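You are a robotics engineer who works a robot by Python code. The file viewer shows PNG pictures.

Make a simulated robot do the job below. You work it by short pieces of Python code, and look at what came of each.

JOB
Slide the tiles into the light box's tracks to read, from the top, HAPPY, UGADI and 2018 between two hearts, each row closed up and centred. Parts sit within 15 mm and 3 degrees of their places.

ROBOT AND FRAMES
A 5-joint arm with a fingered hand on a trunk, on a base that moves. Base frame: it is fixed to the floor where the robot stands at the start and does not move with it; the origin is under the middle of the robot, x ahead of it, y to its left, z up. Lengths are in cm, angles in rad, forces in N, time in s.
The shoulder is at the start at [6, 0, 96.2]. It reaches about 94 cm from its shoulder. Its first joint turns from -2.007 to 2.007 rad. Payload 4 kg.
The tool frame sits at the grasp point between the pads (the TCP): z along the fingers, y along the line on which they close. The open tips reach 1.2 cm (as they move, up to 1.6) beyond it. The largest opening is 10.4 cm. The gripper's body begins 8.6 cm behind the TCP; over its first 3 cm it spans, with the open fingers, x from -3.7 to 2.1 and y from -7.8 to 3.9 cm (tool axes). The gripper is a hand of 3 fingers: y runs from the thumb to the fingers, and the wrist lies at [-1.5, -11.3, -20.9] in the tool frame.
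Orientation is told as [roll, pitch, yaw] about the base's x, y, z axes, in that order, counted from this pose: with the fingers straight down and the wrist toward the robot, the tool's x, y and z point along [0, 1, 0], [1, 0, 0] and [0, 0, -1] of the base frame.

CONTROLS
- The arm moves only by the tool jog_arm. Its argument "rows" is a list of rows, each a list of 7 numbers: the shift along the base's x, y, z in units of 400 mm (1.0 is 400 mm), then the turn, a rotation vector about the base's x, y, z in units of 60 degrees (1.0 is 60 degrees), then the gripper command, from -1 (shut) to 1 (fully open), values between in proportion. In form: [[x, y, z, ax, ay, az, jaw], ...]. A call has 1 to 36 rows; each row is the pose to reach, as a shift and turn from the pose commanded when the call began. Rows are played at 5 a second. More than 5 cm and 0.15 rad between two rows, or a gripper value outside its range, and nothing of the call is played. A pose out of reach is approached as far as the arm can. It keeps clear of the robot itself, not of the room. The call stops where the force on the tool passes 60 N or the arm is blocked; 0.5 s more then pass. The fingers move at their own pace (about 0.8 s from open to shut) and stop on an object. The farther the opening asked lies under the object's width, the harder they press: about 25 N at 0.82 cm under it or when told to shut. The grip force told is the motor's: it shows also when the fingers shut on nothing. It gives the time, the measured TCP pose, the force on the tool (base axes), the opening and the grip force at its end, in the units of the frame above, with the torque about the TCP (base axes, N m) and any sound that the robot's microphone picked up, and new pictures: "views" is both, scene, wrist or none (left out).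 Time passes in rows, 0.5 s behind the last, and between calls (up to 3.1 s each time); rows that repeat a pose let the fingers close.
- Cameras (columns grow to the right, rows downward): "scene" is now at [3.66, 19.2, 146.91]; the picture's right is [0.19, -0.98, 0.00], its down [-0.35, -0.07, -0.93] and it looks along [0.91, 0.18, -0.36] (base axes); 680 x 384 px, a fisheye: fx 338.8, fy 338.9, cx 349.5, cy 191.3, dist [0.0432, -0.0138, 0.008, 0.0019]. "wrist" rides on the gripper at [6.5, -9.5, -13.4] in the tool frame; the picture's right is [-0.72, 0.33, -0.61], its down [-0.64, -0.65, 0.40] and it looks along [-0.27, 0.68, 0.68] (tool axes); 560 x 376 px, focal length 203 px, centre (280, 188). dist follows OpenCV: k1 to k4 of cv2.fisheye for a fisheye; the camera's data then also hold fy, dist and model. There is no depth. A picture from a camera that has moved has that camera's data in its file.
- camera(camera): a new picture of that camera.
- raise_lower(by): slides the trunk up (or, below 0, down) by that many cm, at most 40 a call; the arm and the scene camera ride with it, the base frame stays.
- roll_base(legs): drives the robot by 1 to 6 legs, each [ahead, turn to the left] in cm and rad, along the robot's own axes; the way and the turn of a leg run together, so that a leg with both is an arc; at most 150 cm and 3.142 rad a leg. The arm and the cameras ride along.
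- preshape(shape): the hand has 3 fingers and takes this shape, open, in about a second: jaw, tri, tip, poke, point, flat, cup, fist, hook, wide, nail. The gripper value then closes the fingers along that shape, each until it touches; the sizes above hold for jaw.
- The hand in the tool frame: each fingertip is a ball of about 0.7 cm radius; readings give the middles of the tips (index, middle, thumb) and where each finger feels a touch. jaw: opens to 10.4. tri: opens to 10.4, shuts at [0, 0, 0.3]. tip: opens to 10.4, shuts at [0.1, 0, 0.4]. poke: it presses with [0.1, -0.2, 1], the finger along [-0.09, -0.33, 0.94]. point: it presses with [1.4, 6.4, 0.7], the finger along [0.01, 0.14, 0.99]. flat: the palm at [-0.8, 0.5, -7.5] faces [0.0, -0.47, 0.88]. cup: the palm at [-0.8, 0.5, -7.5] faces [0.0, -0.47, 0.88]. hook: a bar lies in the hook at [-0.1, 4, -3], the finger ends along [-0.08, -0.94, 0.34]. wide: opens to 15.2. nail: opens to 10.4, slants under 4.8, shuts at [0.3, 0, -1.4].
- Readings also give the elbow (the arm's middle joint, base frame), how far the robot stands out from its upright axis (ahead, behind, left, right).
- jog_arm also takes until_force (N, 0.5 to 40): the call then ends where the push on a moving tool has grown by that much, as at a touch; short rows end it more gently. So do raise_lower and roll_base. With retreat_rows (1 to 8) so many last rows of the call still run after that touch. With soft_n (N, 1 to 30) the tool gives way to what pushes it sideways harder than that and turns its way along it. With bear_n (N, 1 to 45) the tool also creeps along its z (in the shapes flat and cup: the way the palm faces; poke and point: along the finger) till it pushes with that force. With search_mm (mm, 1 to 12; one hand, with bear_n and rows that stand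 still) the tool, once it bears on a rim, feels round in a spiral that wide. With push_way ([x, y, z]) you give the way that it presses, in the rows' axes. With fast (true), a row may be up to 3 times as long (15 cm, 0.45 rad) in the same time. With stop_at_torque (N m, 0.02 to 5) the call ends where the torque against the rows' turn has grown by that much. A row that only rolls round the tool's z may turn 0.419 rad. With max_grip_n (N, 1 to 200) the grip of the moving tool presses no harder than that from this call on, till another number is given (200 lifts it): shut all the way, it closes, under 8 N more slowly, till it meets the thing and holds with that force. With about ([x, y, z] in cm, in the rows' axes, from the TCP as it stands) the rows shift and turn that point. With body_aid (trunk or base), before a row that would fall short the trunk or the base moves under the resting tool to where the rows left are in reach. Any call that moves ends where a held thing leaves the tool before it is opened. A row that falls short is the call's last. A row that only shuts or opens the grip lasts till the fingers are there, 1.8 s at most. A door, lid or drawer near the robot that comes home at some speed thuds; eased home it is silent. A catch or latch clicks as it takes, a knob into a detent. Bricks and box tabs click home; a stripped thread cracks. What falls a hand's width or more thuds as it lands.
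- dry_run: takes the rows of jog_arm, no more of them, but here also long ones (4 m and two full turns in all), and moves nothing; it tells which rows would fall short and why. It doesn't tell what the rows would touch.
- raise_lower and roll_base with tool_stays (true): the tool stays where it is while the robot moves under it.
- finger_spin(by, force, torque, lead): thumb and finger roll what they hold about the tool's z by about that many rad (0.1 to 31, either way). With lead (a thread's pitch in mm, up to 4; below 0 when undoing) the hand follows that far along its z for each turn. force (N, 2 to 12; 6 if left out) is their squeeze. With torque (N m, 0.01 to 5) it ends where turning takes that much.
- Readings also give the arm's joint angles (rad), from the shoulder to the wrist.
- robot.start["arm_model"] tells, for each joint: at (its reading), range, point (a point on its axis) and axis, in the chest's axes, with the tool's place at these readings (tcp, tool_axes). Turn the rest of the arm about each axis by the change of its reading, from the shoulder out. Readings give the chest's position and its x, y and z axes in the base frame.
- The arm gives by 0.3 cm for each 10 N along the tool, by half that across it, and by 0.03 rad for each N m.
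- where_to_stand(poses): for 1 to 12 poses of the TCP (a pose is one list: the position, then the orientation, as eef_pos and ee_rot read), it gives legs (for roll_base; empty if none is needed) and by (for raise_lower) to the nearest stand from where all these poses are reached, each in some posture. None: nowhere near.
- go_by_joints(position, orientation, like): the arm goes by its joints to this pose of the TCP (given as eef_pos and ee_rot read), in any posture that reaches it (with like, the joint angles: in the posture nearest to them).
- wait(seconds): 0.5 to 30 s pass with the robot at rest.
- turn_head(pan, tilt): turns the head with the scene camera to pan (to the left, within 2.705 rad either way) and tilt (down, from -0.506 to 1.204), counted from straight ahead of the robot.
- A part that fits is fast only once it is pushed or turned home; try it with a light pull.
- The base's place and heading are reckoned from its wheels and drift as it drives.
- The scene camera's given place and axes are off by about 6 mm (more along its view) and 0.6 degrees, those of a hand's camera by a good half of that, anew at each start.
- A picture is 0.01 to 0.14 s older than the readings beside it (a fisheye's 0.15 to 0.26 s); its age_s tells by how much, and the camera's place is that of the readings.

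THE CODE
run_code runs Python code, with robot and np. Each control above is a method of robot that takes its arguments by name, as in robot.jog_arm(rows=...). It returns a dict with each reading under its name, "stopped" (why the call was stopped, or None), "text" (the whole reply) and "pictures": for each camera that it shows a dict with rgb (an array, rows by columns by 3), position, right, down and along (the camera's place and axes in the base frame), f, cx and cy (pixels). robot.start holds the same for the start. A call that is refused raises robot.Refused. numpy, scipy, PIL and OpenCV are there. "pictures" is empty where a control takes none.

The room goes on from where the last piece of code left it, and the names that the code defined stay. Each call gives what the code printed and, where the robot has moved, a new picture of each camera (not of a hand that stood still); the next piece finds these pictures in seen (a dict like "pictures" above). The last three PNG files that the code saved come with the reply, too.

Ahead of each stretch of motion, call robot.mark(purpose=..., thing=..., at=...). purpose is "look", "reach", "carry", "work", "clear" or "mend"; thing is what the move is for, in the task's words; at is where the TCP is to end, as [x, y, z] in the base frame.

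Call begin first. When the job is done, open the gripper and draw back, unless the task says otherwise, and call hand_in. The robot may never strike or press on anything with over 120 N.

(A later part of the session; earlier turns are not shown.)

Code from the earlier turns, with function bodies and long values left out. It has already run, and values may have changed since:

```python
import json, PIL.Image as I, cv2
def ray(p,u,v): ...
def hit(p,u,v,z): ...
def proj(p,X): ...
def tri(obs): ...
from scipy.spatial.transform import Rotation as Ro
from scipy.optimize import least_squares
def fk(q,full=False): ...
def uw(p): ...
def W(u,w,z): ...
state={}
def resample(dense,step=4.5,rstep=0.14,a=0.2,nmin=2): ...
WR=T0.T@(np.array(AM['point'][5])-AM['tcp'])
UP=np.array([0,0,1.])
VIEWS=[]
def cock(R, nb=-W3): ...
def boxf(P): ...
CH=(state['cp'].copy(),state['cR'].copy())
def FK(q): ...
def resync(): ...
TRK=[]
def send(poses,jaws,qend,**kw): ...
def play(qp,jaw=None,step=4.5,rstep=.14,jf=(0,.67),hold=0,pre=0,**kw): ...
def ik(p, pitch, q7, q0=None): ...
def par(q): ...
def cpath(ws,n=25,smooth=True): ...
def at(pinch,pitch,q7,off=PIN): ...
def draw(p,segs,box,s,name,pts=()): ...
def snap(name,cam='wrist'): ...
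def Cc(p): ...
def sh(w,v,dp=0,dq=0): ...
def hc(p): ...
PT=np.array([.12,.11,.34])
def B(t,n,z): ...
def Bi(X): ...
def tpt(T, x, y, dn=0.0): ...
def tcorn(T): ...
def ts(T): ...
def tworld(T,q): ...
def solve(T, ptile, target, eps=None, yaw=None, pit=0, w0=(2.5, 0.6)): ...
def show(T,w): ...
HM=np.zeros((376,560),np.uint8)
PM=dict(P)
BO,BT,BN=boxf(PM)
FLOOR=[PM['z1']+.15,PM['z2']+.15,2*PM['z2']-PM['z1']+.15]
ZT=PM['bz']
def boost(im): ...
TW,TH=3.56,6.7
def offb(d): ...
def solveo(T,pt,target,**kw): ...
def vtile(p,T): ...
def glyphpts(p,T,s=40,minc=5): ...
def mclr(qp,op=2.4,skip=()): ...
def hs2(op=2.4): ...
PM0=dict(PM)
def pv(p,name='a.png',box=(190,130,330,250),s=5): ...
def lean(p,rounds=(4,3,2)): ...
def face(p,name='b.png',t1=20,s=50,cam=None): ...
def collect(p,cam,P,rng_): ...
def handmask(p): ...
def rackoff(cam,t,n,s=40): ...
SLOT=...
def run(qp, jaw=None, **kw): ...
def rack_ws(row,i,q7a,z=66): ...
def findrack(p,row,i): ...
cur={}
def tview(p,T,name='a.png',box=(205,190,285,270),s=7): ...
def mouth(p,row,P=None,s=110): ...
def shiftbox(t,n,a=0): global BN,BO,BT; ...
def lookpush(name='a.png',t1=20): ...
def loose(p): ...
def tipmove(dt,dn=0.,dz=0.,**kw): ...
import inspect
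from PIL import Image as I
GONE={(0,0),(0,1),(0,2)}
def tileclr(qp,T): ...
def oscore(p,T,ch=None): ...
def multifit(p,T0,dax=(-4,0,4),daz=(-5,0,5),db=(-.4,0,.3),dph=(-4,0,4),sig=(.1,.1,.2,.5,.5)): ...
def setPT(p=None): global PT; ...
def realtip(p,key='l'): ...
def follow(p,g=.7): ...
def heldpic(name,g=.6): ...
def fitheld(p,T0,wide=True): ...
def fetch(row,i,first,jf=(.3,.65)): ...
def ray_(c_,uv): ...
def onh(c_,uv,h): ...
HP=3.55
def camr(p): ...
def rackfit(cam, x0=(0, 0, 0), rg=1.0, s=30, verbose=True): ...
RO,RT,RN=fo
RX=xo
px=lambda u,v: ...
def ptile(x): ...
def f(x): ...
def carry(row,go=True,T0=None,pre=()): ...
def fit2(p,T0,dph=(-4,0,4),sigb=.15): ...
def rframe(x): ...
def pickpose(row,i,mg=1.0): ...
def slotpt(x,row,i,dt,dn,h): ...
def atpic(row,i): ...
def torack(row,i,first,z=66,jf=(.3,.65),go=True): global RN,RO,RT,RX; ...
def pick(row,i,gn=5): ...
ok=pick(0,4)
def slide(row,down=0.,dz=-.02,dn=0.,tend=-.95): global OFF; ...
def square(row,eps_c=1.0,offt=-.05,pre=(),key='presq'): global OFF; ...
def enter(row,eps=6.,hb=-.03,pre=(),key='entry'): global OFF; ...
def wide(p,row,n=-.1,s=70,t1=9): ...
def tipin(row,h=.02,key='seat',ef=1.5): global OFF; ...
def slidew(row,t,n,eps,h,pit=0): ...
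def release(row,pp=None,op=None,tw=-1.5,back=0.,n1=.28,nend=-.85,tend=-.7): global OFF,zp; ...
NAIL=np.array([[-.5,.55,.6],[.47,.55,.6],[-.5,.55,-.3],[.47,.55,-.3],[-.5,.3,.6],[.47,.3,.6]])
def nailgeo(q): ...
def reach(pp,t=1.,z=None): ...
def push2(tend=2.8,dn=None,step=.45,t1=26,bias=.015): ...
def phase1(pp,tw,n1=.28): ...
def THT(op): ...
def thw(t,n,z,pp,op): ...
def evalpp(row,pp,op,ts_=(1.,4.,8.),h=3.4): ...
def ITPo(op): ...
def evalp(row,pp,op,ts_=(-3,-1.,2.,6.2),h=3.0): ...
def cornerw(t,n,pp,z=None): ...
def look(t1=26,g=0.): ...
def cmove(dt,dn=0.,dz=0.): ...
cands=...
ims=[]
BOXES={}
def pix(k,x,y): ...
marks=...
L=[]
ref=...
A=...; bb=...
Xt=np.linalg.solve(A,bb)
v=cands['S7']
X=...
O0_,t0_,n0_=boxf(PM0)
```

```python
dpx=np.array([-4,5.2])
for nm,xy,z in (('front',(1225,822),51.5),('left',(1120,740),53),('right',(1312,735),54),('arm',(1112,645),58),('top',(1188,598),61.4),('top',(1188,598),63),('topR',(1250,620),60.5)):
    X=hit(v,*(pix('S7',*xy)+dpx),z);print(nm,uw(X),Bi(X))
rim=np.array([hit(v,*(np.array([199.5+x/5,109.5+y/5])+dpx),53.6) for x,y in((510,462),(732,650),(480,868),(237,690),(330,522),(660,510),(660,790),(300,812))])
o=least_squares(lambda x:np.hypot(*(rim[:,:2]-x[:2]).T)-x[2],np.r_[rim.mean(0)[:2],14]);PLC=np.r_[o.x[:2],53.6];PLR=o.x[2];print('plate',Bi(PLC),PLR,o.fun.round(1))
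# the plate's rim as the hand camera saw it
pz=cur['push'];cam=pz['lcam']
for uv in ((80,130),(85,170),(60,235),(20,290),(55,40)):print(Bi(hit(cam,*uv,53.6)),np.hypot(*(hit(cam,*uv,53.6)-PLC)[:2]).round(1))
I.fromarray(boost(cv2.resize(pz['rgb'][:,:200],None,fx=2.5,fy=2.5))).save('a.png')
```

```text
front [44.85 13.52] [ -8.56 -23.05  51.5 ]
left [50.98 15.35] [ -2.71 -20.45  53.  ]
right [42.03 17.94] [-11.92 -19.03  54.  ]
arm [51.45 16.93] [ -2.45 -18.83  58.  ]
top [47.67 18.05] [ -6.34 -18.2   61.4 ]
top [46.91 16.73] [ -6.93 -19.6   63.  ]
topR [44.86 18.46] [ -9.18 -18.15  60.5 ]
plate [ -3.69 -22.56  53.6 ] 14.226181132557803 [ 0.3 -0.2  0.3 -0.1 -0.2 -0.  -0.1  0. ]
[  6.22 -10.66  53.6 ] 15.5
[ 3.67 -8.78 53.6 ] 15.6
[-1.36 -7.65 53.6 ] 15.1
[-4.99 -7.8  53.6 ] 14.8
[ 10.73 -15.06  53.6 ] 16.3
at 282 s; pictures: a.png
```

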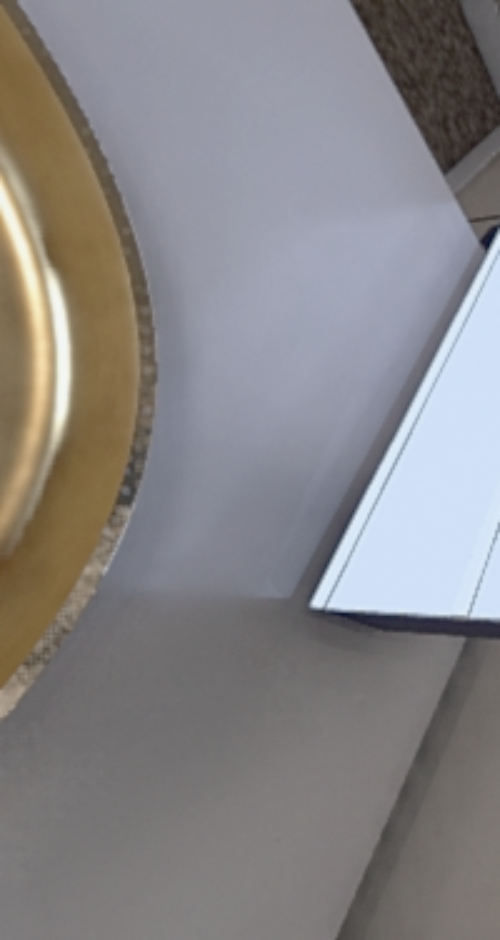

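```python
IDC=B(-6.9,-19.0,0);PLC=B(-3.3,-22.8,53.7);PLR=15.1
def clr(q,op=2.4,skip=()):
    p,R=FK(q);out={}
    def put(k,v,nm):
        if k not in out or v<out[k][0]:out[k]=(round(float(v),1),nm)
    sp=[(nm,p+R@np.array(c_),r_) for nm,(c_,r_) in hs2(op).items()]
    el=CH[0]+CH[1]@fk(q,True)[2][2];wr=p+R@WR
    sp+=[('fore',wr+(el-wr)*f,4.5) for f in (.2,.4)]
    ca=p+R@np.array([6.5,-9.5,-13.4]);sp+=[('camarm',(ca+p+R@np.array([0,-7,-15.]))/2,2.)]
    for nm,X,r_ in sp:
        t,n,z=Bi(X);u_,w_=uw(X)
        if nm not in skip:
            d=np.linalg.norm(np.maximum(np.abs([t-15,n-1.9,z-61.9])-[15,1.9,11.1],0))
            for f in FLOOR+[FLOOR[0]+7.135]: d=min(d,np.linalg.norm(np.maximum(np.abs([t-15,n+.17,z-f+.15])-[15,.17,.4],0)))
            put('box',d-r_,nm)
        wall=45.7+u_/40;put('wall',min(wall-w_,np.hypot(max(wall-(3.8 if 22<u_<52 else 2.5)-w_,0),max(66-z,0)))-r_,nm)
        ri=np.hypot(*(X-IDC)[:2]);put('idol',min(np.hypot(max(ri-5.2,0),max(z-58.8,0)),np.hypot(max(ri-3.6,0),max(z-62.7,0)))-r_,nm)
        put('plate',np.hypot(max(np.hypot(*(X-PLC)[:2])-PLR,0),max(z-53.8,0))-r_,nm)
        put('table',z-ZT-r_,nm)
        put('coco',np.hypot(max(min(np.hypot(u_-21,w_-7),np.hypot(u_-9,w_-13))-5.5,0),max(z-58,0))-r_,nm)
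    return out
def evalp(row,pp,op,pts_=((-3,.6),(-1.2,.7),(-.5,.3),(0,0),(3.,0),(6.3,0)),h=2.9):
    best={};G=[]
    for t,n in pts_:
        w=at(B(t,n,FLOOR[row]+h),*pp,ITPo(op)+NAIL[0]);q,e=ik(w[:3],*w[3:])
        if e>.05 or q[2]<.15:return None
        c_=clr(q,op,skip=('i1',));G.append(nailgeo(q))
        for k,v in c_.items():
            if k not in best or v<best[k]:best[k]=v
    return best,G
for row,pitches,q7s in ((1,(2.0,2.1,2.2,2.3),(-.15,-.35,-.55,-.8)),(2,(2.2,2.3,2.4,2.5),(-.2,-.45,-.7,-1.0,-1.25))):
    for pitch in pitches:
        for q7 in q7s:
            s_='';G=None
            for op in (6.,8.5,10.3):
                o=evalp(row,(pitch,q7),op,h=2.9 if row==1 else 3.6,**({} if row==1 else dict(pts_=((-3,.6),(-1.2,.7),(-.5,.3),(0,0),(3.,0),(4.6,0)))))
                if o is None:s_+=' | --';continue
                b_,G=o;s_+=' | op%.0f box %.1f%s idol %.1f%s pl %.1f tb %.1f'%(op,*b_['box'],*b_['idol'],b_['plate'][0],b_['table'][0])
            if G:print(row,pitch,q7,'ramp %.0f-%.0f'%(G[3][1],G[-1][1]),G[3][4][1].round(2),s_)
```

```text
1 2.0 -0.15 ramp 36-40 [-0.59  0.67  0.45]  | op6 box 0.4i2 idol 1.7cam pl 4.0 tb 6.6 | op8 box 1.1i2 idol 1.1cam pl 2.5 tb 5.5 | op10 box 1.7i2 idol 0.7cam pl 1.6 tb 4.6
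1 2.0 -0.35 ramp 41-45 [-0.63  0.58  0.52]  | op6 box 0.6i2 idol 0.6cam pl 4.5 tb 6.8 | op8 box 1.3i2 idol 0.0cam pl 3.0 tb 5.7 | op10 box 1.9i2 idol -0.4cam pl 2.0 tb 5.0
1 2.0 -0.55 ramp 47-50 [-0.64  0.48  0.6 ]  | op6 box 0.9i2 idol -0.4cam pl 5.3 tb 7.2 | op8 box 1.5i2 idol -0.9cam pl 3.9 tb 6.3 | op10 box 2.1i2 idol -1.2cam pl 3.0 tb 5.6
1 2.0 -0.8 ramp 56-59 [-0.63  0.35  0.7 ]  | op6 box 1.2i2 idol -1.3cam pl 6.4 tb 8.0 | op8 box 1.8i2 idol -1.6cam pl 5.6 tb 7.3 | op10 box 2.3i2 idol -1.9cam pl 5.0 tb 6.9
1 2.1 -0.15 ramp 37-41 [-0.6   0.71  0.38]  | op6 box 0.0i2 idol 3.6cam pl 4.6 tb 7.4 | op8 box 0.8i2 idol 2.9t3 pl 3.4 tb 6.4 | op10 box 1.4i2 idol 2.2t3 pl 2.7 tb 5.7
1 2.1 -0.35 ramp 43-47 [-0.65  0.61  0.45]  | op6 box 0.2i2 idol 2.5cam pl 5.1 tb 7.5 | op8 box 1.0i2 idol 2.1cam pl 3.8 tb 6.7 | op10 box 1.5i2 idol 1.8cam pl 3.1 tb 6.1
1 2.1 -0.55 ramp 50-53 [-0.68  0.5   0.53]  | op6 box 0.6i2 idol 1.6cam pl 5.8 tb 7.9 | op8 box 1.2i2 idol 1.2cam pl 4.7 tb 7.2 | op10 box 1.7i2 idol 1.0cam pl 3.9 tb 6.7
1 2.1 -0.8 ramp 60-64 [-0.68  0.37  0.64]  | op6 box 1.0i2 idol 0.7cam pl 7.0 tb 8.6 | op8 box 1.6i2 idol 0.5cam pl 6.3 tb 8.2 | op10 box 2.0i2 idol 0.4cam pl 5.7 tb 7.9
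1 2.2 -0.15 ramp 38-41 [-0.61  0.74  0.3 ]  | op6 box -0.3i2 idol 5.0t3 pl 5.3 tb 8.1 | op8 box 0.4i2 idol 4.0t2 pl 4.4 tb 7.4 | op10 box 1.0i2 idol 3.1t2 pl 3.9 tb 6.9
1 2.2 -0.35 ramp 45-48 [-0.68  0.63  0.38]  | op6 box -0.1i2 idol 4.4cam pl 5.7 tb 8.3 | op8 box 0.6i2 idol 4.1cam pl 4.7 tb 7.7 | op10 box 1.2i2 idol 3.7t3 pl 4.2 tb 7.2
1 2.2 -0.55 ramp 52-56 [-0.72  0.52  0.46]  | op6 box 0.3i2 idol 3.6cam pl 6.4 tb 8.6 | op8 box 0.9i2 idol 3.3cam pl 5.5 tb 8.2 | op10 box 1.4i2 idol 3.1cam pl 4.9 tb 7.8
1 2.2 -0.8 ramp 61-65 [-0.73  0.38  0.57]  | op6 box 0.8i2 idol 2.8cam pl 7.5 tb 9.3 | op8 box 1.3i2 idol 2.6cam pl 7.0 tb 9.1 | op10 box 1.7i2 idol 2.5cam pl 6.6 tb 8.9
1 2.3 -0.15 ramp 38-42 [-0.62  0.76  0.22]  | op6 box -0.6i2 idol 6.0t2 pl 6.0 tb 8.9 | op8 box 0.1i2 idol 4.6t2 pl 5.4 tb 8.4 | op10 box 0.6i2 idol 3.4t1 pl 5.1 tb 8.1
1 2.3 -0.35 ramp 45-49 [-0.7   0.65  0.3 ]  | op6 box -0.4i2 idol 6.2cam pl 6.4 tb 9.1 | op8 box 0.3i2 idol 5.1t2 pl 5.7 tb 8.7 | op10 box 0.8i2 idol 4.4t2 pl 5.4 tb 8.4
1 2.3 -0.55 ramp 52-55 [-0.75  0.54  0.38]  | op6 box -0.0i2 idol 5.4cam pl 7.0 tb 9.4 | op8 box 0.5i2 idol 5.3cam pl 6.4 tb 9.1 | op10 box 1.0i2 idol 5.2cam pl 6.0 tb 8.9
1 2.3 -0.8 ramp 60-63 [-0.78  0.38  0.5 ]  | op6 box 0.6i2 idol 4.7cam pl 8.1 tb 10.0 | op8 box 0.9i2 idol 4.7cam pl 7.8 tb 10.0 | op10 box 1.3i2 idol 4.7cam pl 7.5 tb 10.0
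2 2.2 -0.2 ramp 40-42 [-0.63  0.71  0.32]  | op6 box -0.2i2 idol -1.3cam pl 0.3 tb 1.7 | op8 box 0.5i2 idol -1.6cam pl -1.0 tb 1.0 | op10 box 1.0i2 idol -1.9cam pl -1.0 tb 0.5
2 2.2 -0.45 ramp 48-51 [-0.7   0.58  0.42]  | op6 box -0.1i2 idol -2.3cam pl 1.3 tb 2.0 | op8 box 0.6i2 idol -2.3cam pl -0.0 tb 1.4 | op10 box 1.2i2 idol -2.3cam pl -0.8 tb 1.0
2 2.2 -0.7 ramp 58-61 [-0.73  0.44  0.52]  | op6 box 0.3i2 idol -2.3cam pl 2.5 tb 2.6 | op8 box 0.9i2 idol -2.3cam pl 1.6 tb 2.2 | op10 box 1.4i2 idol -2.3cam pl 1.0 tb 2.0
2 2.2 -1.0 ramp 67-70 [-0.71  0.26  0.66]  | op6 box 1.0i2 idol -2.3cam pl 3.5 tb 3.6 | op8 box 1.4i2 idol -2.3cam pl 3.4 tb 3.6 | op10 box 1.8i2 idol -2.3cam pl 3.3 tb 3.6
2 2.2 -1.25 ramp 75-77 [-0.64  0.13  0.76]  | op6 box 1.5i2 idol -2.3cam pl 4.1 tb 4.4 | op8 box 1.8i2 idol -2.3cam pl 4.2 tb 4.4 | op10 box 2.1i2 idol -2.3cam pl 4.2 tb 4.5
2 2.3 -0.2 ramp 40-43 [-0.64  0.73  0.24]  | op6 box -0.5i2 idol 0.5cam pl 0.7 tb 2.5 | op8 box 0.1i2 idol 0.3cam pl -0.8 tb 2.0 | op10 box 0.7i2 idol 0.1cam pl -0.8 tb 1.7
2 2.3 -0.45 ramp 49-51 [-0.73  0.59  0.34]  | op6 box -0.4i2 idol -0.6cam pl 1.6 tb 2.8 | op8 box 0.3i2 idol -0.8cam pl 0.5 tb 2.4 | op10 box 0.9i2 idol -0.9cam pl -0.4 tb 2.2
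2 2.3 -0.7 ramp 57-59 [-0.77  0.44  0.45]  | op6 box 0.0i2 idol -1.5cam pl 2.8 tb 3.3 | op8 box 0.6i2 idol -1.5cam pl 2.1 tb 3.2 | op10 box 1.1i2 idol -1.6cam pl 1.6 tb 3.1
2 2.3 -1.0 ramp 66-69 [-0.76  0.26  0.59]  | op6 box 0.7i2 idol -2.1cam pl 4.4 tb 4.2 | op8 box 1.1i2 idol -2.0cam pl 4.2 tb 4.4 | op10 box 1.5i2 idol -1.9cam pl 4.2 tb 4.6
2 2.3 -1.25 ramp 72-75 [-0.7   0.11  0.7 ]  | op6 box 1.3i2 idol -2.3cam pl 4.7 tb 4.6 | op8 box 1.5i2 idol -2.0cam pl 4.8 tb 4.6 | op10 box 1.8i2 idol -1.8cam pl 4.9 tb 4.6
2 2.4 -0.2 ramp 36-38 [-0.65  0.74  0.15]  | op6 box -0.8i2 idol 2.1cam pl 1.0 tb 3.3 | op8 box -0.2i2 idol 2.0cam pl 0.1 tb 3.1 | op10 box 0.3i2 idol 2.0cam pl -0.1 tb 2.9
2 2.4 -0.45 ramp 45-48 [-0.76  0.6   0.26]  | op6 box -0.7i2 idol 1.1cam pl 2.1 tb 3.5 | op8 box -0.0i2 idol 1.1cam pl 1.0 tb 3.4 | op10 box 0.5i2 idol 1.1cam pl 0.4 tb 3.4
2 2.4 -0.7 ramp 54-57 [-0.81  0.45  0.38]  | op6 box -0.2i2 idol 0.4cam pl 3.3 tb 4.0 | op8 box 0.3i2 idol 0.4cam pl 2.7 tb 4.1 | op10 box 0.8i2 idol 0.4cam pl 2.2 tb 4.1
2 2.4 -1.0 ramp 63-66 [-0.81  0.25  0.53]  | op6 box 0.5i2 idol -0.2cam pl 5.0 tb 4.9 | op8 box 0.8i2 idol 0.0cam pl 4.9 tb 4.9 | op10 box 1.2i2 idol 0.1cam pl 4.9 tb 5.0
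2 2.4 -1.25 ramp 68-70 [-0.76  0.09  0.64]  | op6 box 1.1i2 idol -0.3cam pl 5.2 tb 4.7 | op8 box 1.2i2 idol 0.0cam pl 5.3 tb 4.8 | op10 box 1.5i2 idol 0.2cam pl 5.3 tb 4.8
2 2.5 -0.2 ramp 30-32 [-0.66  0.74  0.07]  | -- | op8 box -0.5i2 idol 3.7cam pl 1.1 tb 4.1 | op10 box -0.1i2 idol 2.9t2 pl 1.1 tb 4.1
2 2.5 -0.45 ramp 41-43 [-0.78  0.6   0.18]  | -- | op8 box -0.4i2 idol 2.9cam pl 1.8 tb 4.4 | op10 box 0.2i2 idol 2.9cam pl 1.5 tb 4.5
2 2.5 -0.7 ramp 48-51 [-0.85  0.44  0.3 ]  | -- | op8 box -0.0i2 idol 2.3cam pl 3.3 tb 5.0 | op10 box 0.4i2 idol 2.4cam pl 3.1 tb 5.2
2 2.5 -1.0 ramp 56-58 [-0.86  0.23  0.46]  | -- | op8 box 0.5i2 idol 1.9cam pl 5.6 tb 5.1 | op10 box 0.9i2 idol 2.1cam pl 5.7 tb 5.1
2 2.5 -1.25 ramp 62-65 [-0.81  0.06  0.58]  | -- | op8 box 1.0i2 idol 2.0cam pl 5.7 tb 4.9 | op10 box 1.2i2 idol 2.3cam pl 5.7 tb 5.0
at 282 s; pictures: none, as the robot has not moved
```

```python
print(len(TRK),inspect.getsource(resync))
E=np.array([np.r_[e[1],e[2]*1000] for e in TRK]);print('before',E[-75:-25].mean(0).round(2),E[-75:-25].std(0).round(2));print('after',E[-18:].mean(0).round(2),E[-18:].std(0).round(2))
P_,R=FK(state['qc']);q2=state['qc'].copy();q2[4]+=.01;print('roll axis',Ro.from_matrix(FK(q2)[1]@R.T).as_rotvec()*100)
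OFF=np.zeros(3);setPT()
T=np.array([np.radians(8),np.radians(5),np.radians(34),2.93,1.25])
for row in (1,2):
    for nm,w in (('presq',solve(T-np.radians([0,0,26,0,0]),tpt(T-np.radians([0,0,26,0,0]),0,TH),(-1.1,1.2,FLOOR[row]+(.6 if row<2 else 2.3)),yaw=-10)),('seat',solve(T,tpt(T,0,TH),(.44,.07,FLOOR[row]-.1),eps=5,pit=2.5)),('mid',solve(T,PT,(-2.3,.1,FLOOR[row]+5.3),eps=2.5)),('end',solve(T,PT,(-.95,-.15,FLOOR[row]+5.4),eps=4))):
        print(row,nm,end=' ');show(T if nm!='presq' else T-np.radians([0,0,26,0,0]),w);print('   ',clr(ik(w[:3],*w[3:])[0],.2,skip=('thumb',)))
```

```text
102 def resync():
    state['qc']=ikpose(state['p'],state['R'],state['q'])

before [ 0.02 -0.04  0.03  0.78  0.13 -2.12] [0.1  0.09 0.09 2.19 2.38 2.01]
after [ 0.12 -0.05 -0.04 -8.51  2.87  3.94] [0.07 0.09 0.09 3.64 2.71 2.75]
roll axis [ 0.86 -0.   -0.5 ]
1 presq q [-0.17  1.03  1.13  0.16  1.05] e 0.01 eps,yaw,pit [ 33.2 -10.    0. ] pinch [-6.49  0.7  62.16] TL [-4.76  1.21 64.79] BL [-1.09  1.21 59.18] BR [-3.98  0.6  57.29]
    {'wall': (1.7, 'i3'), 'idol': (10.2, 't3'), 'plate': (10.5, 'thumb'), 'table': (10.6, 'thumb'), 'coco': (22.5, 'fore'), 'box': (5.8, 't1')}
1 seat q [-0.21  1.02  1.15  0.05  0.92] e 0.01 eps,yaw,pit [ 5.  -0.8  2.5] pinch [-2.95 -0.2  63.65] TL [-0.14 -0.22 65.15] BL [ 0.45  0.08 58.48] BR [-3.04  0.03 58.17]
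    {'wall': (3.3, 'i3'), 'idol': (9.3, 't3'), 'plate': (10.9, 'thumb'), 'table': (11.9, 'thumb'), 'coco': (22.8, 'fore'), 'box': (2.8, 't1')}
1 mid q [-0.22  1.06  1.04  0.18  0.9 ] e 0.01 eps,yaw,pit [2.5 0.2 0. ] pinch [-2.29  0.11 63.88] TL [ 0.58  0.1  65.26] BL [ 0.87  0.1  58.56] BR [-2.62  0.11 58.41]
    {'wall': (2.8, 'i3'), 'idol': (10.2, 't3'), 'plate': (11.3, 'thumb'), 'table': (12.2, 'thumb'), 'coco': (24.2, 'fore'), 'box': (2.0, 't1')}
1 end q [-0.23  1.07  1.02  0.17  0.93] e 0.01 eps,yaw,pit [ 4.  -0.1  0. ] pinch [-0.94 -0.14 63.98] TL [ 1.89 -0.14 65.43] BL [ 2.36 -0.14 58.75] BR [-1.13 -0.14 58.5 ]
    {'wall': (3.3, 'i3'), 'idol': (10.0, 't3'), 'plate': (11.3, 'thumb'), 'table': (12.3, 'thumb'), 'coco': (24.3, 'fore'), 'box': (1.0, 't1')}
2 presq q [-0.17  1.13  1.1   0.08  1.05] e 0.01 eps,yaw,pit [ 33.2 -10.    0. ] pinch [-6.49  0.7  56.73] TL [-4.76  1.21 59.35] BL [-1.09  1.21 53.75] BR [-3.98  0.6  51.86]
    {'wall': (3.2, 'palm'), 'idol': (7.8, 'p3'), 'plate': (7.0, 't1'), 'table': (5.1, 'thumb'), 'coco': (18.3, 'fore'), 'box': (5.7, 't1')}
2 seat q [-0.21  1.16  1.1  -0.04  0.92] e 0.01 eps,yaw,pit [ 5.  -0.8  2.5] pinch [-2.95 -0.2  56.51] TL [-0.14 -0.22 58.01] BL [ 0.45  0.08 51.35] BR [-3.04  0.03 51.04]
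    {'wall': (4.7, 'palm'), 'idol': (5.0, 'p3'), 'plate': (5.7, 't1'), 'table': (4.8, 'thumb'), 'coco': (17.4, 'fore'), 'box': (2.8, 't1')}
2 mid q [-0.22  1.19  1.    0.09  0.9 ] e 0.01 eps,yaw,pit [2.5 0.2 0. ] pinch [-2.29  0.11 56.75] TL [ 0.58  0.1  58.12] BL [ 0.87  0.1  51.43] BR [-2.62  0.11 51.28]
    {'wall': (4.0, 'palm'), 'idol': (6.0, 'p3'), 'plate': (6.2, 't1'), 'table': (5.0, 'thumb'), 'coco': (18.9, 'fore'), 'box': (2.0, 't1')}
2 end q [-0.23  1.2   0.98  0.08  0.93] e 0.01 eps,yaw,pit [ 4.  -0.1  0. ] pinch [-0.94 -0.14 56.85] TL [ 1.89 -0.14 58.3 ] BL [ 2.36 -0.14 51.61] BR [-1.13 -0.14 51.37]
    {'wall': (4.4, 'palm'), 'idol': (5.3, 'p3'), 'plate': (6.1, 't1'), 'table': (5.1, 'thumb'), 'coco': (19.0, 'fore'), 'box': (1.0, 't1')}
at 282 s; pictures: none, as the robot has not moved
```

```python
w=par(state['qc']);state['qc']=ik(w[:3]+np.array([.1,0,-.06]),w[3],w[4]-.011)[0]
def multi(segs_,**kw):
    # several stretches in one call: (waypoints, step, rstep, jaw, jf, hold)
    q0=state['qc'].copy();j0=state['jaw'];P=[];J=[];allq=[]
    for sg in segs_:
        qp=cpath(sg['ws'],sg.get('n',25)) if sg.get('ws') else [state['qc']]*2;state['qc']=qp[-1];allq+=qp
        j1=sg.get('jaw',j0);jf=sg.get('jf',(0,.67))
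        if sg.get('ws'):
            poses,fr=resample([FK(q) for q in qp],sg.get('step',4.5),sg.get('rstep',.14));P+=poses;J+=list(j0+(j1-j0)*np.clip((fr-jf[0])/(jf[1]-jf[0]),0,1))
        P+=[FK(qp[-1])]*sg.get('hold',0);J+=[j1]*sg.get('hold',0);j0=j1
    qe=state['qc'];state['qc']=q0
    if kw.pop('dry',False):return allq,len(P)
    return send(P,J,qe,**kw)
def carry(row,go=True,T0=None,pre=(),yaw=-8.5):
    setPT(cur['held'])
    T=np.array([np.radians(7),np.radians(4.5),np.radians(cur['phi0']+2.5),2.9,1.25]) if T0 is None else T0;cur['T']=T
    zb=FLOOR[row]+(.6 if row<2 else 2.3)
    wP=solve(T,tpt(T,0,TH),(-1.1,1.2,zb),yaw=yaw);w=pre[-1] if len(pre) else par(state['qc']);u=uw(w)[0]
    zm=max(67.,wP[2]-2)
    ws=list(pre)+[np.r_[W(u+.3,uw(w)[1]-1.6,65.7),w[3]-.13,w[4]+.45],np.r_[W((u+47)/2,27,zm),2.9,-0.8],np.r_[wP[:3]-3.5*BT-1.0*BN+UP*(.3,1.8,3.5)[row],wP[3]+.08,wP[4]-.35],wP]
    qp=cpath(ws);c_=mclr(qp,.2);print(c_)
    cs=[[FK(q)[0]+FK(q)[1]@v for v in tcorn(T).values()] for q in qp];cs=np.array(cs).reshape(-1,3)
    tc_=tileclr(qp,T);print('tile lowest %.1f'%cs[:,2].min(),'to other tiles',tc_,'max t %.2f'%Bi(cs)[:,0].max())
    if not go or tc_[0]<.4 or min(v[0] for v in c_.values())<.3:print('not moved');return
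    r=run(qp,max_grip_n=4)
    p=heldpic('presq',.8)
    cur['T']=T=fitheld(p,T);cur['G']=glyphpts(p,T);vtile(p,T);tview(p,T)
def square(row,eps_c=1.0,offt=-.05,pre=(),key='presq'):
    global OFF
    p=cur[key];T=cur['T'].copy();OFF=p['off']+(offt-p['off']@BT)*BT;w0=pre[-1] if len(pre) else par(state['qc'])
    a,c_,pn=tworld(T,ik(w0[:3],*w0[3:])[0]);bl=c_['BL']+offb(OFF);assert .4<bl[1]<3
    Cpt=B(0,bl[1],bl[2])-OFF;T2=T.copy()
    for _ in range(3):
        w=at(Cpt,w0[3],w0[4],tpt(T2,0,TH));a=tworld(T2,ik(w[:3],*w[3:])[0])[0];T2[2]+=a[0]-np.radians(eps_c)
    ws=[at(Cpt,w0[3],w0[4],tpt(T+(T2-T)*f,0,TH)) for f in np.linspace(0,1,7)];show(T2,ws[-1])
    T3=T2.copy();T3[2]-=np.radians(4);print('expect',ts(T3))
    OFF=.18*BN+.03*BT+.05*UP;wE=solveo(T3,tpt(T3,0,TH),(-.3,-.6,FLOOR[row]+.75),eps=6.5,pit=2.5)
    robot.mark(purpose='work',thing="square the tile against the light box's side",at=[float(x) for x in wE[:3]])
    r=multi([dict(ws=list(pre)+ws,n=8,step=.6,hold=1),dict(ws=[sh(ws[-1],-.8*BT-.35*BN),wE],step=1.)])
    p=heldpic('entry')
    cur['T']=T=fit2(p,T3);vtile(p,T);tview(p,T)
def enter(row,eps=6.5,hb=-.08,pit=2.5,nb=.09,pre=(),key='entry'):
    global OFF
    p=cur[key];T=cur['T'];OFF=p['off']*.5+.5*(.04*BN+.02*UP);F=FLOOR[row]
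    wA=solveo(T,tpt(T,0,TH),(.42,-.55,F+.65),eps=eps,pit=pit);wB=solveo(T,tpt(T,0,TH),(.44,nb,F+.55),eps=eps,pit=pit)
    wC=sh(wB,-(.55-hb)*UP);show(T,wC)
    robot.mark(purpose='carry',thing='tile into its track',at=[float(x) for x in B(-.9,-.1,FLOOR[row]+5.5)])
    r=play(cpath(list(pre)+[wA,wB,wC]),step=.45)
    seatpic(row)
def seatpic(row):
    T=cur['T'];F=FLOOR[row];p=heldpic('seat',.4)
    Tg=fit2(p,T+np.radians([0,0,-1,0,0]),dph=(-4,0),sigb=.05);print('free',end=' ');a0,c0=vtile(p,T);a,c_=vtile(p,Tg);cur['Ts']=Tg
    hh=lambda a,c_:c_['BL'][2]-c_['BL'][0]*np.tan(np.radians(a[0]))-F
    cur['h']=(hh(a,c_),hh(a0,c0));print('bottom edge over floor at the mouth %.2f (free %.2f)'%cur['h']);tview(p,Tg);I.fromarray(mouth(p,row,s=70)).save('b.png')
def slide(row,h=-.1,tend=-.95):
    global OFF
    p=cur['seat'];T=cur['T'];OFF=p['off']*.5+.5*(.09*BN+.1*UP)
    t0=Bi(p['vp']+p['vR']@PT)[0]
    ws=[slidew(row,t0+.05,.07,5.3,h-.04,0.),slidew(row,-2.35,.08,2.8,h,0),slidew(row,-1.6,.03,2.6,h+.04),slidew(row,tend,-.03,2.8,h+.06)]
    show(T,ws[0]);show(T,ws[-1])
    r=play(cpath(ws),step=.33,rstep=.04,until_force=2.5,hold=1)
    p=heldpic('in',.6);vtile(p,T);tview(p,T);I.fromarray(mouth(p,row,s=70)).save('b.png')
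first=[cmove(-.4,-1.0),np.r_[B(-4,-4.,66.5),2.4,-1.0],np.r_[B(-11,-3.5,65.5),2.7,-1.3]]
torack(1,0,first,jf=(.3,.65),go=False)
```

```text
{'box': (2.0, 'i1'), 'wall': (2.4, 'wr'), 'idol': (6.9, 'i3'), 'plate': (10.5, 'i2'), 'table': (9.6, 'i1'), 'coco': (10.5, 'i2')}
lowest tip over the rack 59.7
at 282 s; pictures: none, as the robot has not moved
```

```python
torack(1,0,first,jf=(.3,.65))
```

```text
{'box': (2.0, 'i1'), 'wall': (2.4, 'wr'), 'idol': (6.9, 'i3'), 'plate': (10.5, 'i2'), 'table': (9.6, 'i1'), 'coco': (10.5, 'i2')}
lowest tip over the rack 59.7
20 rows t 287.1 | err [ 0.02 -0.15 -0.01] [-2. -3.  1.] F [0.5, -0.7, -0.3] T [-0.05, 0.03, 0.0] op 2.32 grip 0.1 chest 81.25 []
rack at t 0.53 n -1.56 turn 5.30 deg, 9 labels, rms 0.01
rack at t 0.49 n -1.47 turn 5.40 deg, 9 labels, rms 0.01
4 rows t 289.0 | err [ 0.07 -0.18  0.14] [-2. -3.  0.] F [0.2, -1.3, 0.3] T [-0.01, -0.01, 0.0] op 2.32 grip 0.0 chest 81.25 []
rack at t 0.48 n -1.64 turn 5.31 deg, 9 labels, rms 0.03
pinch from slot middle [1.08 0.04 3.56] read h 3.70 [-0.05  1.91  0.44] [-0.02 -2.02  0.26]
at 289 s; pictures: scene, wrist, a.png
```

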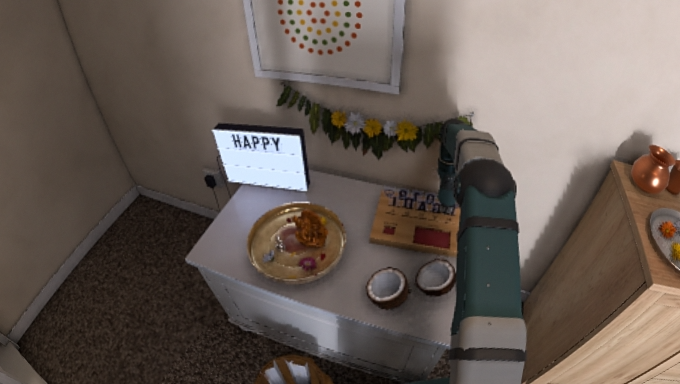

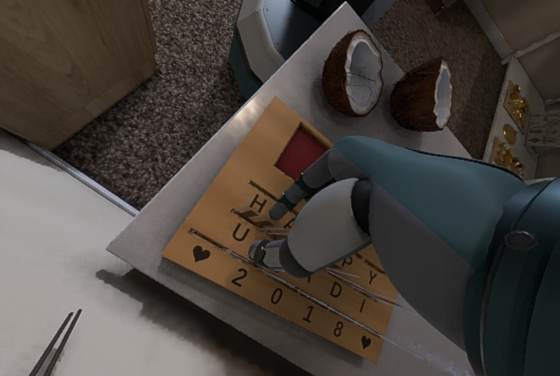

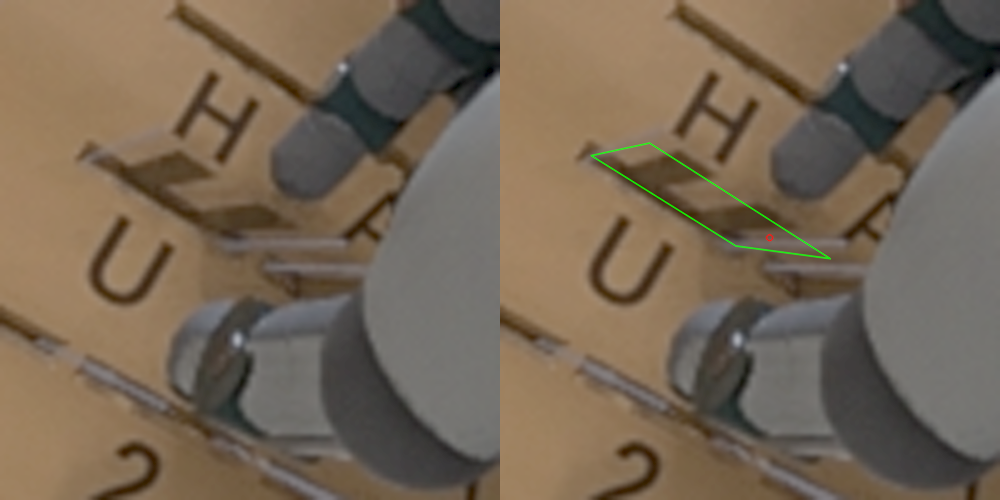

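```python
def pick(row,i,gn=5):
    nm,tc,n0=SLOT[row][i];GONE.add((row,i));p=cur['at']
    ck=cock(FK(state['qc'])[1],-RN);cur['phi0']=ck[3];print('cock',ck.round(1))
    hz=(p['tp']+p['tR']@PT-RO)[2];dn=-.15-.008*(ck[1]-17)-cur['pin'][1];dz=HP-hz
    w=sh(par(state['qc']),(dn if abs(dn)>.08 else 0)*RN+(dz if abs(dz)>.08 else 0)*UP);q=ik(w[:3],*w[3:])[0]
    moved=np.abs(w-par(state['qc'])).max()>.01
    r=send([FK(q)]*(2 if moved else 1),[-1]*(2 if moved else 1),q,max_grip_n=gn)
    t=r.get('touch');print(r['fingertips']);assert t and t[0] and t[2]
    robot.mark(purpose='carry',thing='tile '+nm,at=[float(x) for x in B(-.9,-.1,FLOOR[row]+5.5)])
    ws=[sh(w,1.0*UP-.05*RN),sh(w,1.65*UP-.3*RN),sh(w,2.15*UP-.65*RN),sh(w,2.65*UP-1.5*RN),sh(w,3.9*UP-2.7*RN)]
    r=play(cpath(ws),step=.8);p=snap('held');cur['held']=p;print(r['fingertips'])
    I.fromarray(boost(draw(hc(p),[],(205,185,295,270),5,None))).save('b.png')
    x,_=rackfit(camr(p),RX);t=r.get('touch');return bool(t and t[0] and t[2]) and np.linalg.norm((x-RX)*[1,1,15])<.35
ok=pick(1,0);print(ok)
if ok:carry(1)
```

```text
cock [24.  23.6 -4.3  3.8]
2 rows t 289.9 | err [0.05 0.02 0.07] [-3. -2. -1.] F [-0.4, 0.0, -0.1] T [-0.01, -0.02, 0.01] op 0.15 grip 0.0 chest 81.25 []
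[[0.11, 0.83, 0.53], [-0.89, -0.4, -4.69], [0.01, -1.1, 0.35]]
Traceback (most recent call last):
  File "code161", line 14, in <module>
    ok=pick(1,0);print(ok)
  File "code161", line 8, in pick
    t=r.get('touch');print(r['fingertips']);assert t and t[0] and t[2]
                                                   ^^^^^^^^^^^^^^^^^^^
AssertionError
at 290 s; pictures: scene, wrist
```

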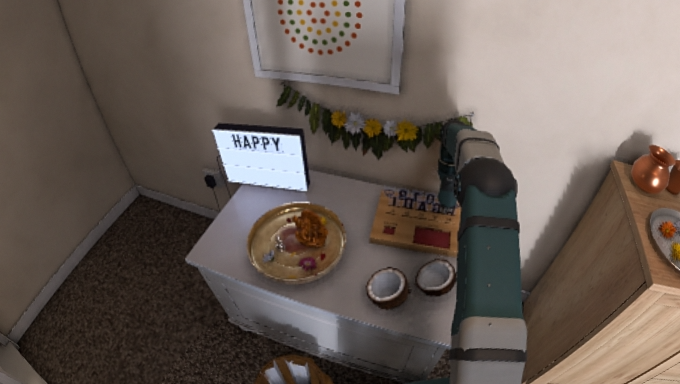

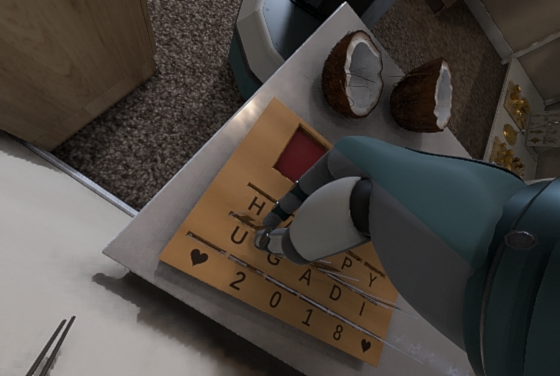

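```python
def lift(row,i,pre=0):
    nm=SLOT[row][i][0];w=par(state['qc'])
    robot.mark(purpose='carry',thing='tile '+nm,at=[float(x) for x in B(-.9,-.1,FLOOR[row]+5.5)])
    ws=[sh(w,1.0*UP-.05*RN),sh(w,1.65*UP-.3*RN),sh(w,2.15*UP-.65*RN),sh(w,2.65*UP-1.5*RN),sh(w,3.9*UP-2.7*RN)]
    r=play(cpath(ws),step=.8,pre=pre);p=snap('held');cur['held']=p;print(r['fingertips'])
    I.fromarray(boost(draw(hc(p),[],(205,185,295,270),5,None))).save('b.png')
    x,_=rackfit(camr(p),RX);t=r.get('touch');return bool(t and t[0] and t[2]) and np.linalg.norm((x-RX)*[1,1,15])<.35
def pick(row,i,gn=5):
    nm,tc,n0=SLOT[row][i];GONE.add((row,i));p=cur['at']
    ck=cock(FK(state['qc'])[1],-RN);cur['phi0']=ck[3];print('cock',ck.round(1))
    hz=(p['tp']+p['tR']@PT-RO)[2];dn=-.15-.008*(ck[1]-17)-cur['pin'][1];dz=HP-hz
    w=sh(par(state['qc']),(dn if abs(dn)>.12 else 0)*RN+(dz if abs(dz)>.12 else 0)*UP);q=ik(w[:3],*w[3:])[0]
    k=int(np.abs(w-par(state['qc'])).max()>.01)
    r=send([FK(q)]*(k+1),[state['jaw']]*k+[-1],q,max_grip_n=gn)
    t=r.get('touch');print(r['fingertips']);assert t and t[0] and t[2]
    return lift(row,i)
ok=lift(1,0,pre=2);print(ok)
if ok:carry(1)
```

```text
10 rows t 292.3 | err [ 0.1  -0.11  0.01] [-3. -2. -5.] F [0.2, -0.3, -0.3] T [0.0, 0.0, 0.01] op 0.02 grip 5.2 chest 81.25 ['touch: [[0.22, -0.1, 0.42], -, [0.15, -0.09, 0.26]]']
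[[0.14, 0.54, 0.41], [-0.92, -0.3, -5.69], [0.01, -0.63, 0.34]]
rack at t 0.53 n -1.36 turn 5.29 deg, 11 labels, rms 0.01
True
{'box': (5.5, 'thumb'), 'wall': (1.4, 'i3'), 'idol': (10.5, 't3'), 'plate': (10.7, 'thumb'), 'table': (9.6, 'thumb'), 'coco': (9.9, 'i2')}
tile lowest 56.1 to other tiles (0.75, (1, 1, 0)) max t -1.09
34 rows t 299.4 | err [0.17 0.04 0.09] [1. 6. 1.] F [-0.7, -0.2, 0.0] T [-0.01, 0.01, 0.05] op 0.02 grip 3.6 chest 81.25 ['touch: [[0.1, -0.04, 0.37], -, [0.09, -0.1, 0.33]]']
box moved t -0.01 n -0.12 turn 0.05 deg ['rail0', 'rail1', 'rail2', 'toplip', 'topb', 'back', 'face0', 'face1', 'face2', 'bot'] cost 10.4
vision-cmd (t,n,z) [0.13 0.15 0.17] rot [2. 6. 0.] edges 10 cost 10.4
fit 46.2 ax 6.1 az 4.3 phi 6.5 a 2.80 b 1.40 {'L': 14.3, 'To': 6.6, 'Bo': 7.5, 'R': 1.4}
seen: eps,yaw,pit [31.9 -9.6 -0.2] pinch [-6.29  0.96 62.43] {'TL': array([-4.69,  1.44, 65.07]), 'BL': array([-1.15,  1.41, 59.38]), 'BR': array([-4.08,  0.82, 57.56]), 'TR': array([-7.62,  0.85, 63.25])}
at 299 s; pictures: scene, wrist, b.png, a.png
```

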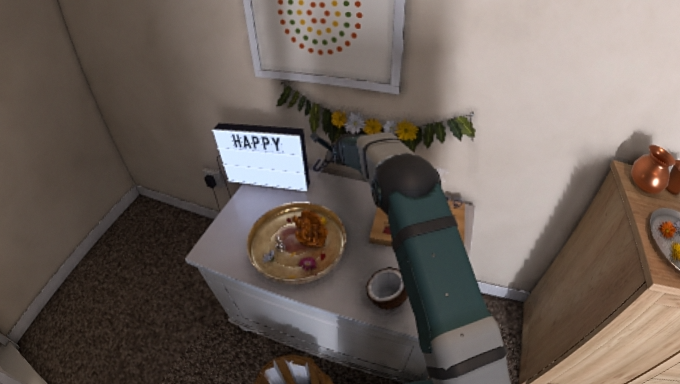

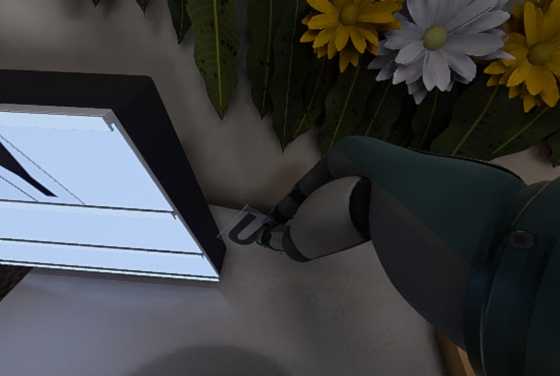

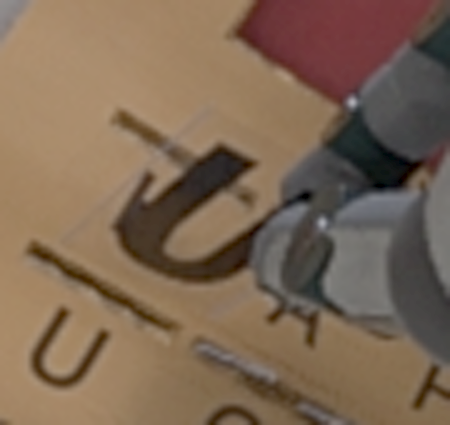

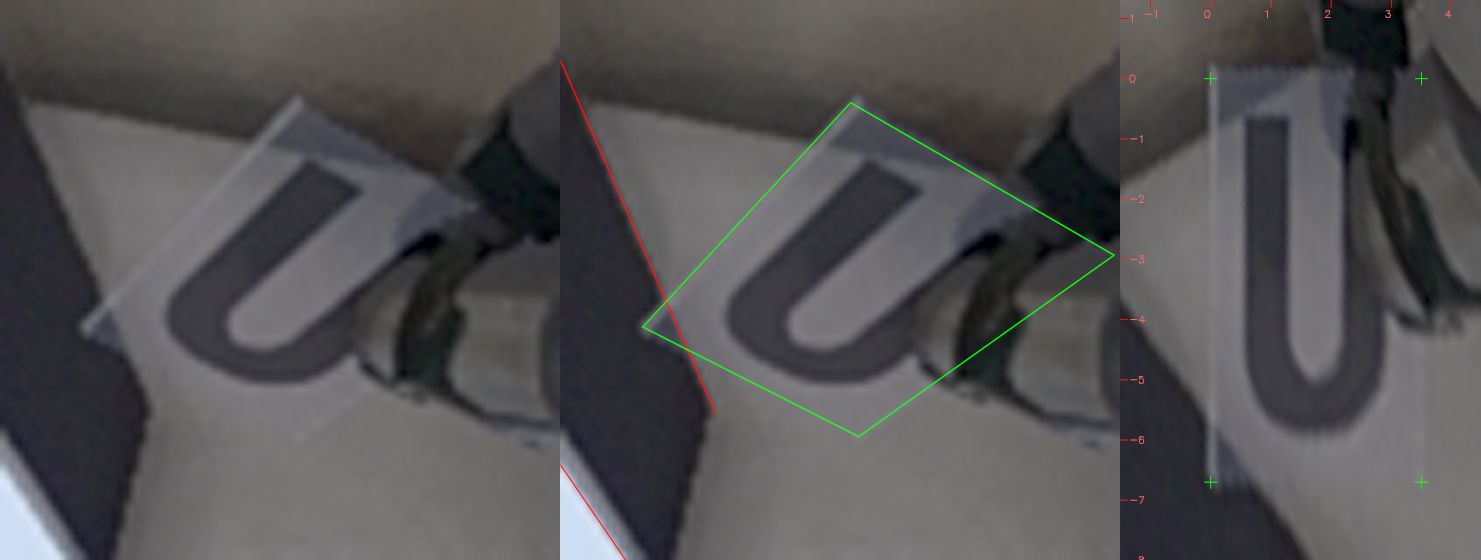

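```python
square(1)
p=cur['entry'];u_,v_=proj(p['cam'],B(0,-.15,72.6))[0];print(u_,v_,Bi(p['cam']['position']))
if 25<u_<535 and 25<v_<350:
    prof=[(B(0,0,72.0),B(0,0,73.1),(255,0,0)),(B(0,-.34,72.3),B(0,-.34,73.1),(255,0,0)),(B(0,-.22,72.3),B(0,-.22,72.555),(0,255,0)),(B(0,-.22,72.555),B(0,0,72.555),(0,255,0))]
    bx=(int(u_)-18,int(v_)-18,int(u_)+18,int(v_)+18);I.fromarray(np.hstack([draw(p['cam'],[],bx,16,None),draw(p['cam'],prof,bx,16,None)])).save('b.png')
```

```text
q [-0.2   1.09  0.93  0.3   0.99] e 0.01 eps,yaw,pit [ 1.  -6.1 -4.9] pinch [-2.82  1.45 64.48] TL [-0.06  1.86 65.9 ] BL [ 0.06  1.29 59.22] BR [-3.42  0.92 59.2 ]
expect ax 6.1 az 4.3 phi 33.7 a 2.80 b 1.40
16 rows t 303.0 | err [-0.05 -0.11  0.04] [-0.  9. -1.] F [-0.4, 0.0, 0.2] T [0.01, -0.02, 0.04] op 0.02 grip 3.7 chest 81.25 ['touch: [[0.08, -0.03, 0.41], -, [0.01, -0.14, 0.33]]']
box moved t -0.02 n 0.06 turn -0.00 deg ['rail0', 'rail1', 'rail2', 'toplip', 'topb', 'back', 'face0', 'face2', 'left2', 'bot'] cost 4.8
vision-cmd (t,n,z) [-0.1   0.07  0.1 ] rot [-0.  9. -0.] edges 10 cost 4.9
fit 43.7 ax 8.1 az 4.9 phi 32.7 a 2.88 b 1.40 {'L': 6.6, 'To': 8.7, 'Bo': 9.6, 'R': 1.9}
glyph ax 9.8 az 6.1 phi 32.0 a 2.86 b 1.51 n 188 of 614 mad 0.10
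seen: eps,yaw,pit [ 7.5 -0.5  2.8] pinch [-3.84 -1.15 64.29] {'TL': array([-1.19, -1.19, 66.1 ]), 'BL': array([-0.31, -0.87, 59.47]), 'BR': array([-3.78, -0.9 , 59.01]), 'TR': array([-4.66, -1.22, 65.64])}
205.43683076428135 126.63225300243744 [ -6.13 -11.1   78.26]
at 303 s; pictures: scene, wrist, a.png, b.png
```

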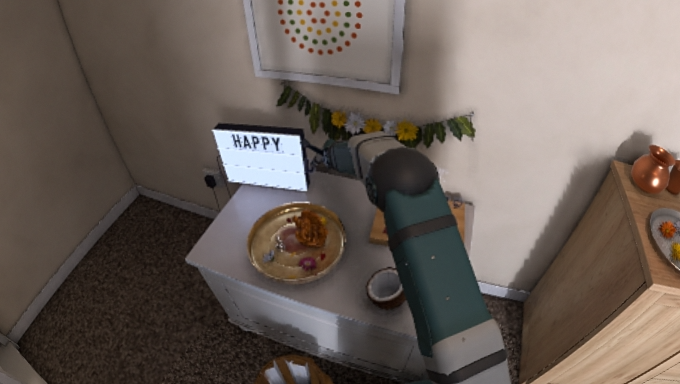

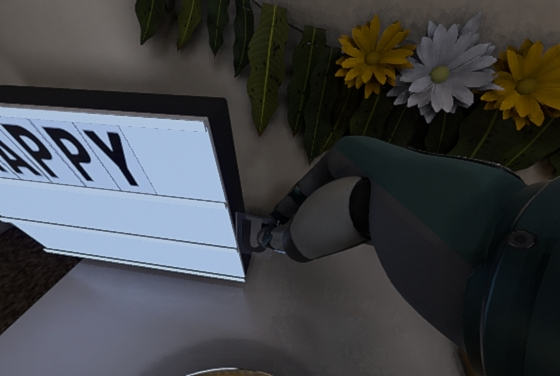

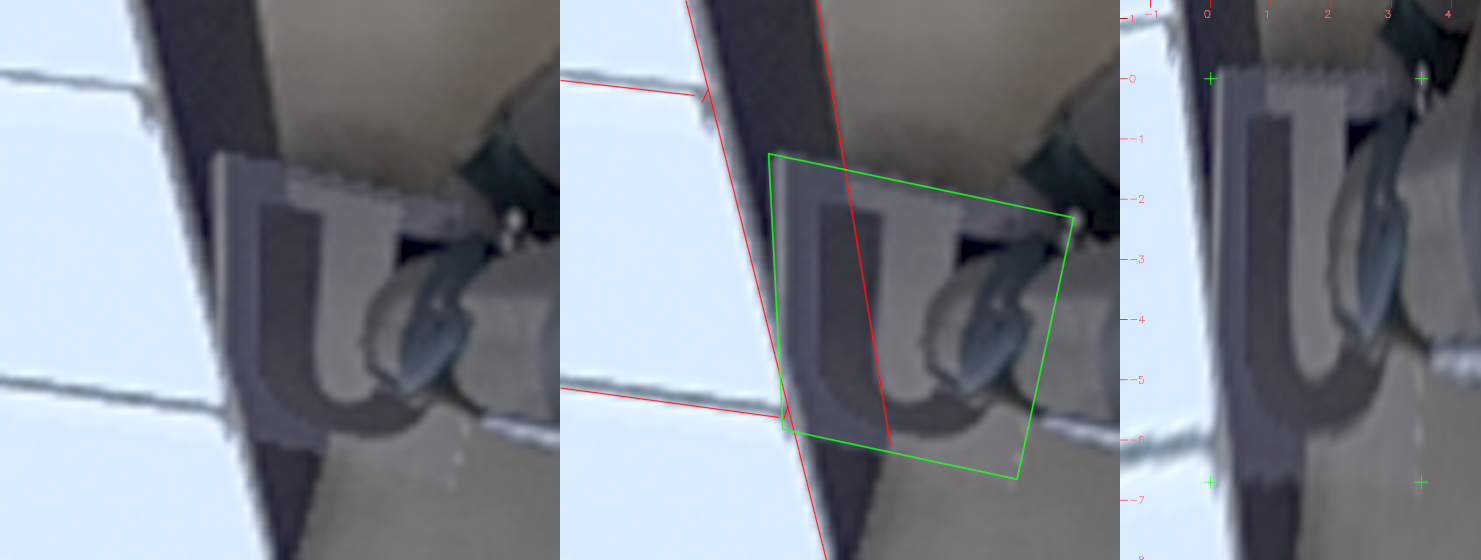

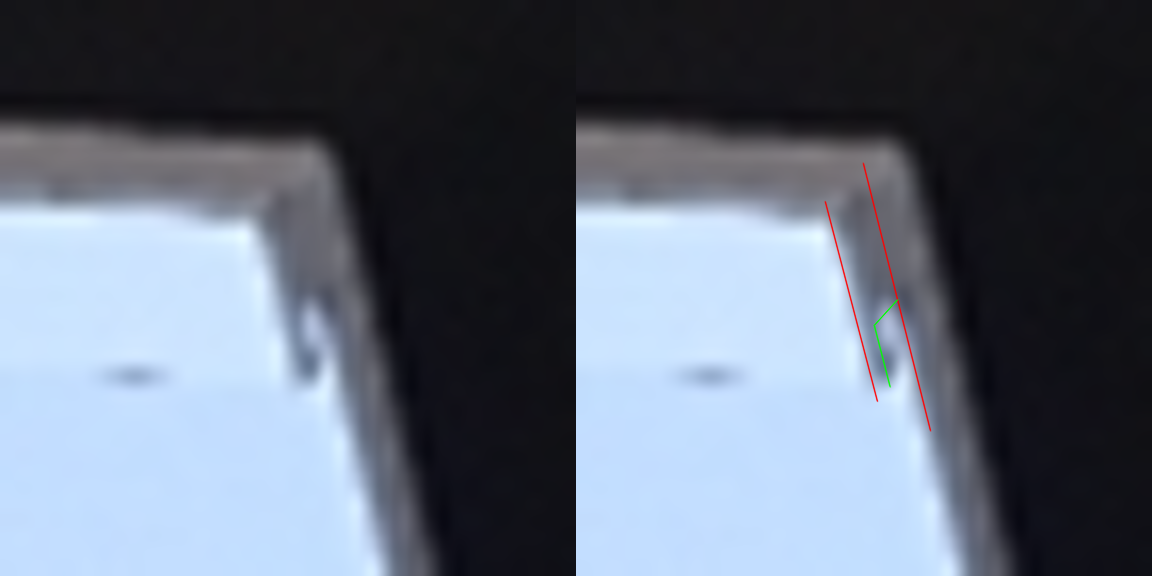

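```python
enter(1)
```

```text
q [-0.21  1.03  1.13  0.06  0.92] e 0.01 eps,yaw,pit [6.5 0.3 2.5] pinch [-2.95 -0.17 63.33] TL [-0.26 -0.25 65.09] BL [ 0.5   0.04 58.44] BR [-2.98  0.06 58.05]
7 rows t 304.5 | err [-0.07  0.04  0.08] [-1.  2.  1.] F [0.0, -0.7, 0.9] T [0.0, -0.03, 0.01] op 0.02 grip 4.0 chest 81.25 ['touch: [[0.1, -0.05, 0.46], -, [0.1, -0.13, 0.37]]']
box moved t 0.05 n -0.03 turn 0.04 deg ['rail0', 'rail1', 'rail2', 'toplip', 'topb', 'back', 'face0', 'face2', 'left2', 'bot'] cost 6.3
vision-cmd (t,n,z) [0.   0.04 0.18] rot [-1.  3.  1.] edges 10 cost 6.3
fit 38.7 ax 7.3 az 5.6 phi 31.7 a 2.78 b 1.43 {'L': 2.0, 'To': 9.9, 'Bo': 10.8, 'R': 2.0}
glyph ax 8.3 az 6.3 phi 31.6 a 2.79 b 1.50 n 145 of 614 mad 0.15
free seen: eps,yaw,pit [6.4 0.3 2.4] pinch [-2.92 -0.15 63.58] {'TL': array([-0.22, -0.22, 65.34]), 'BL': array([ 0.52,  0.05, 58.69]), 'BR': array([-2.96,  0.07, 58.3 ]), 'TR': array([-3.7 , -0.21, 64.95])}
seen: eps,yaw,pit [ 7.2 -0.4  1.4] pinch [-2.92 -0.15 63.58] {'TL': array([-0.33, -0.16, 65.38]), 'BL': array([ 0.5 , -0.  , 58.73]), 'BR': array([-2.97, -0.03, 58.3 ]), 'TR': array([-3.8 , -0.19, 64.94])}
bottom edge over floor at the mouth 0.09 (free 0.04)
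at 305 s; pictures: scene, wrist, a.png, b.png
```

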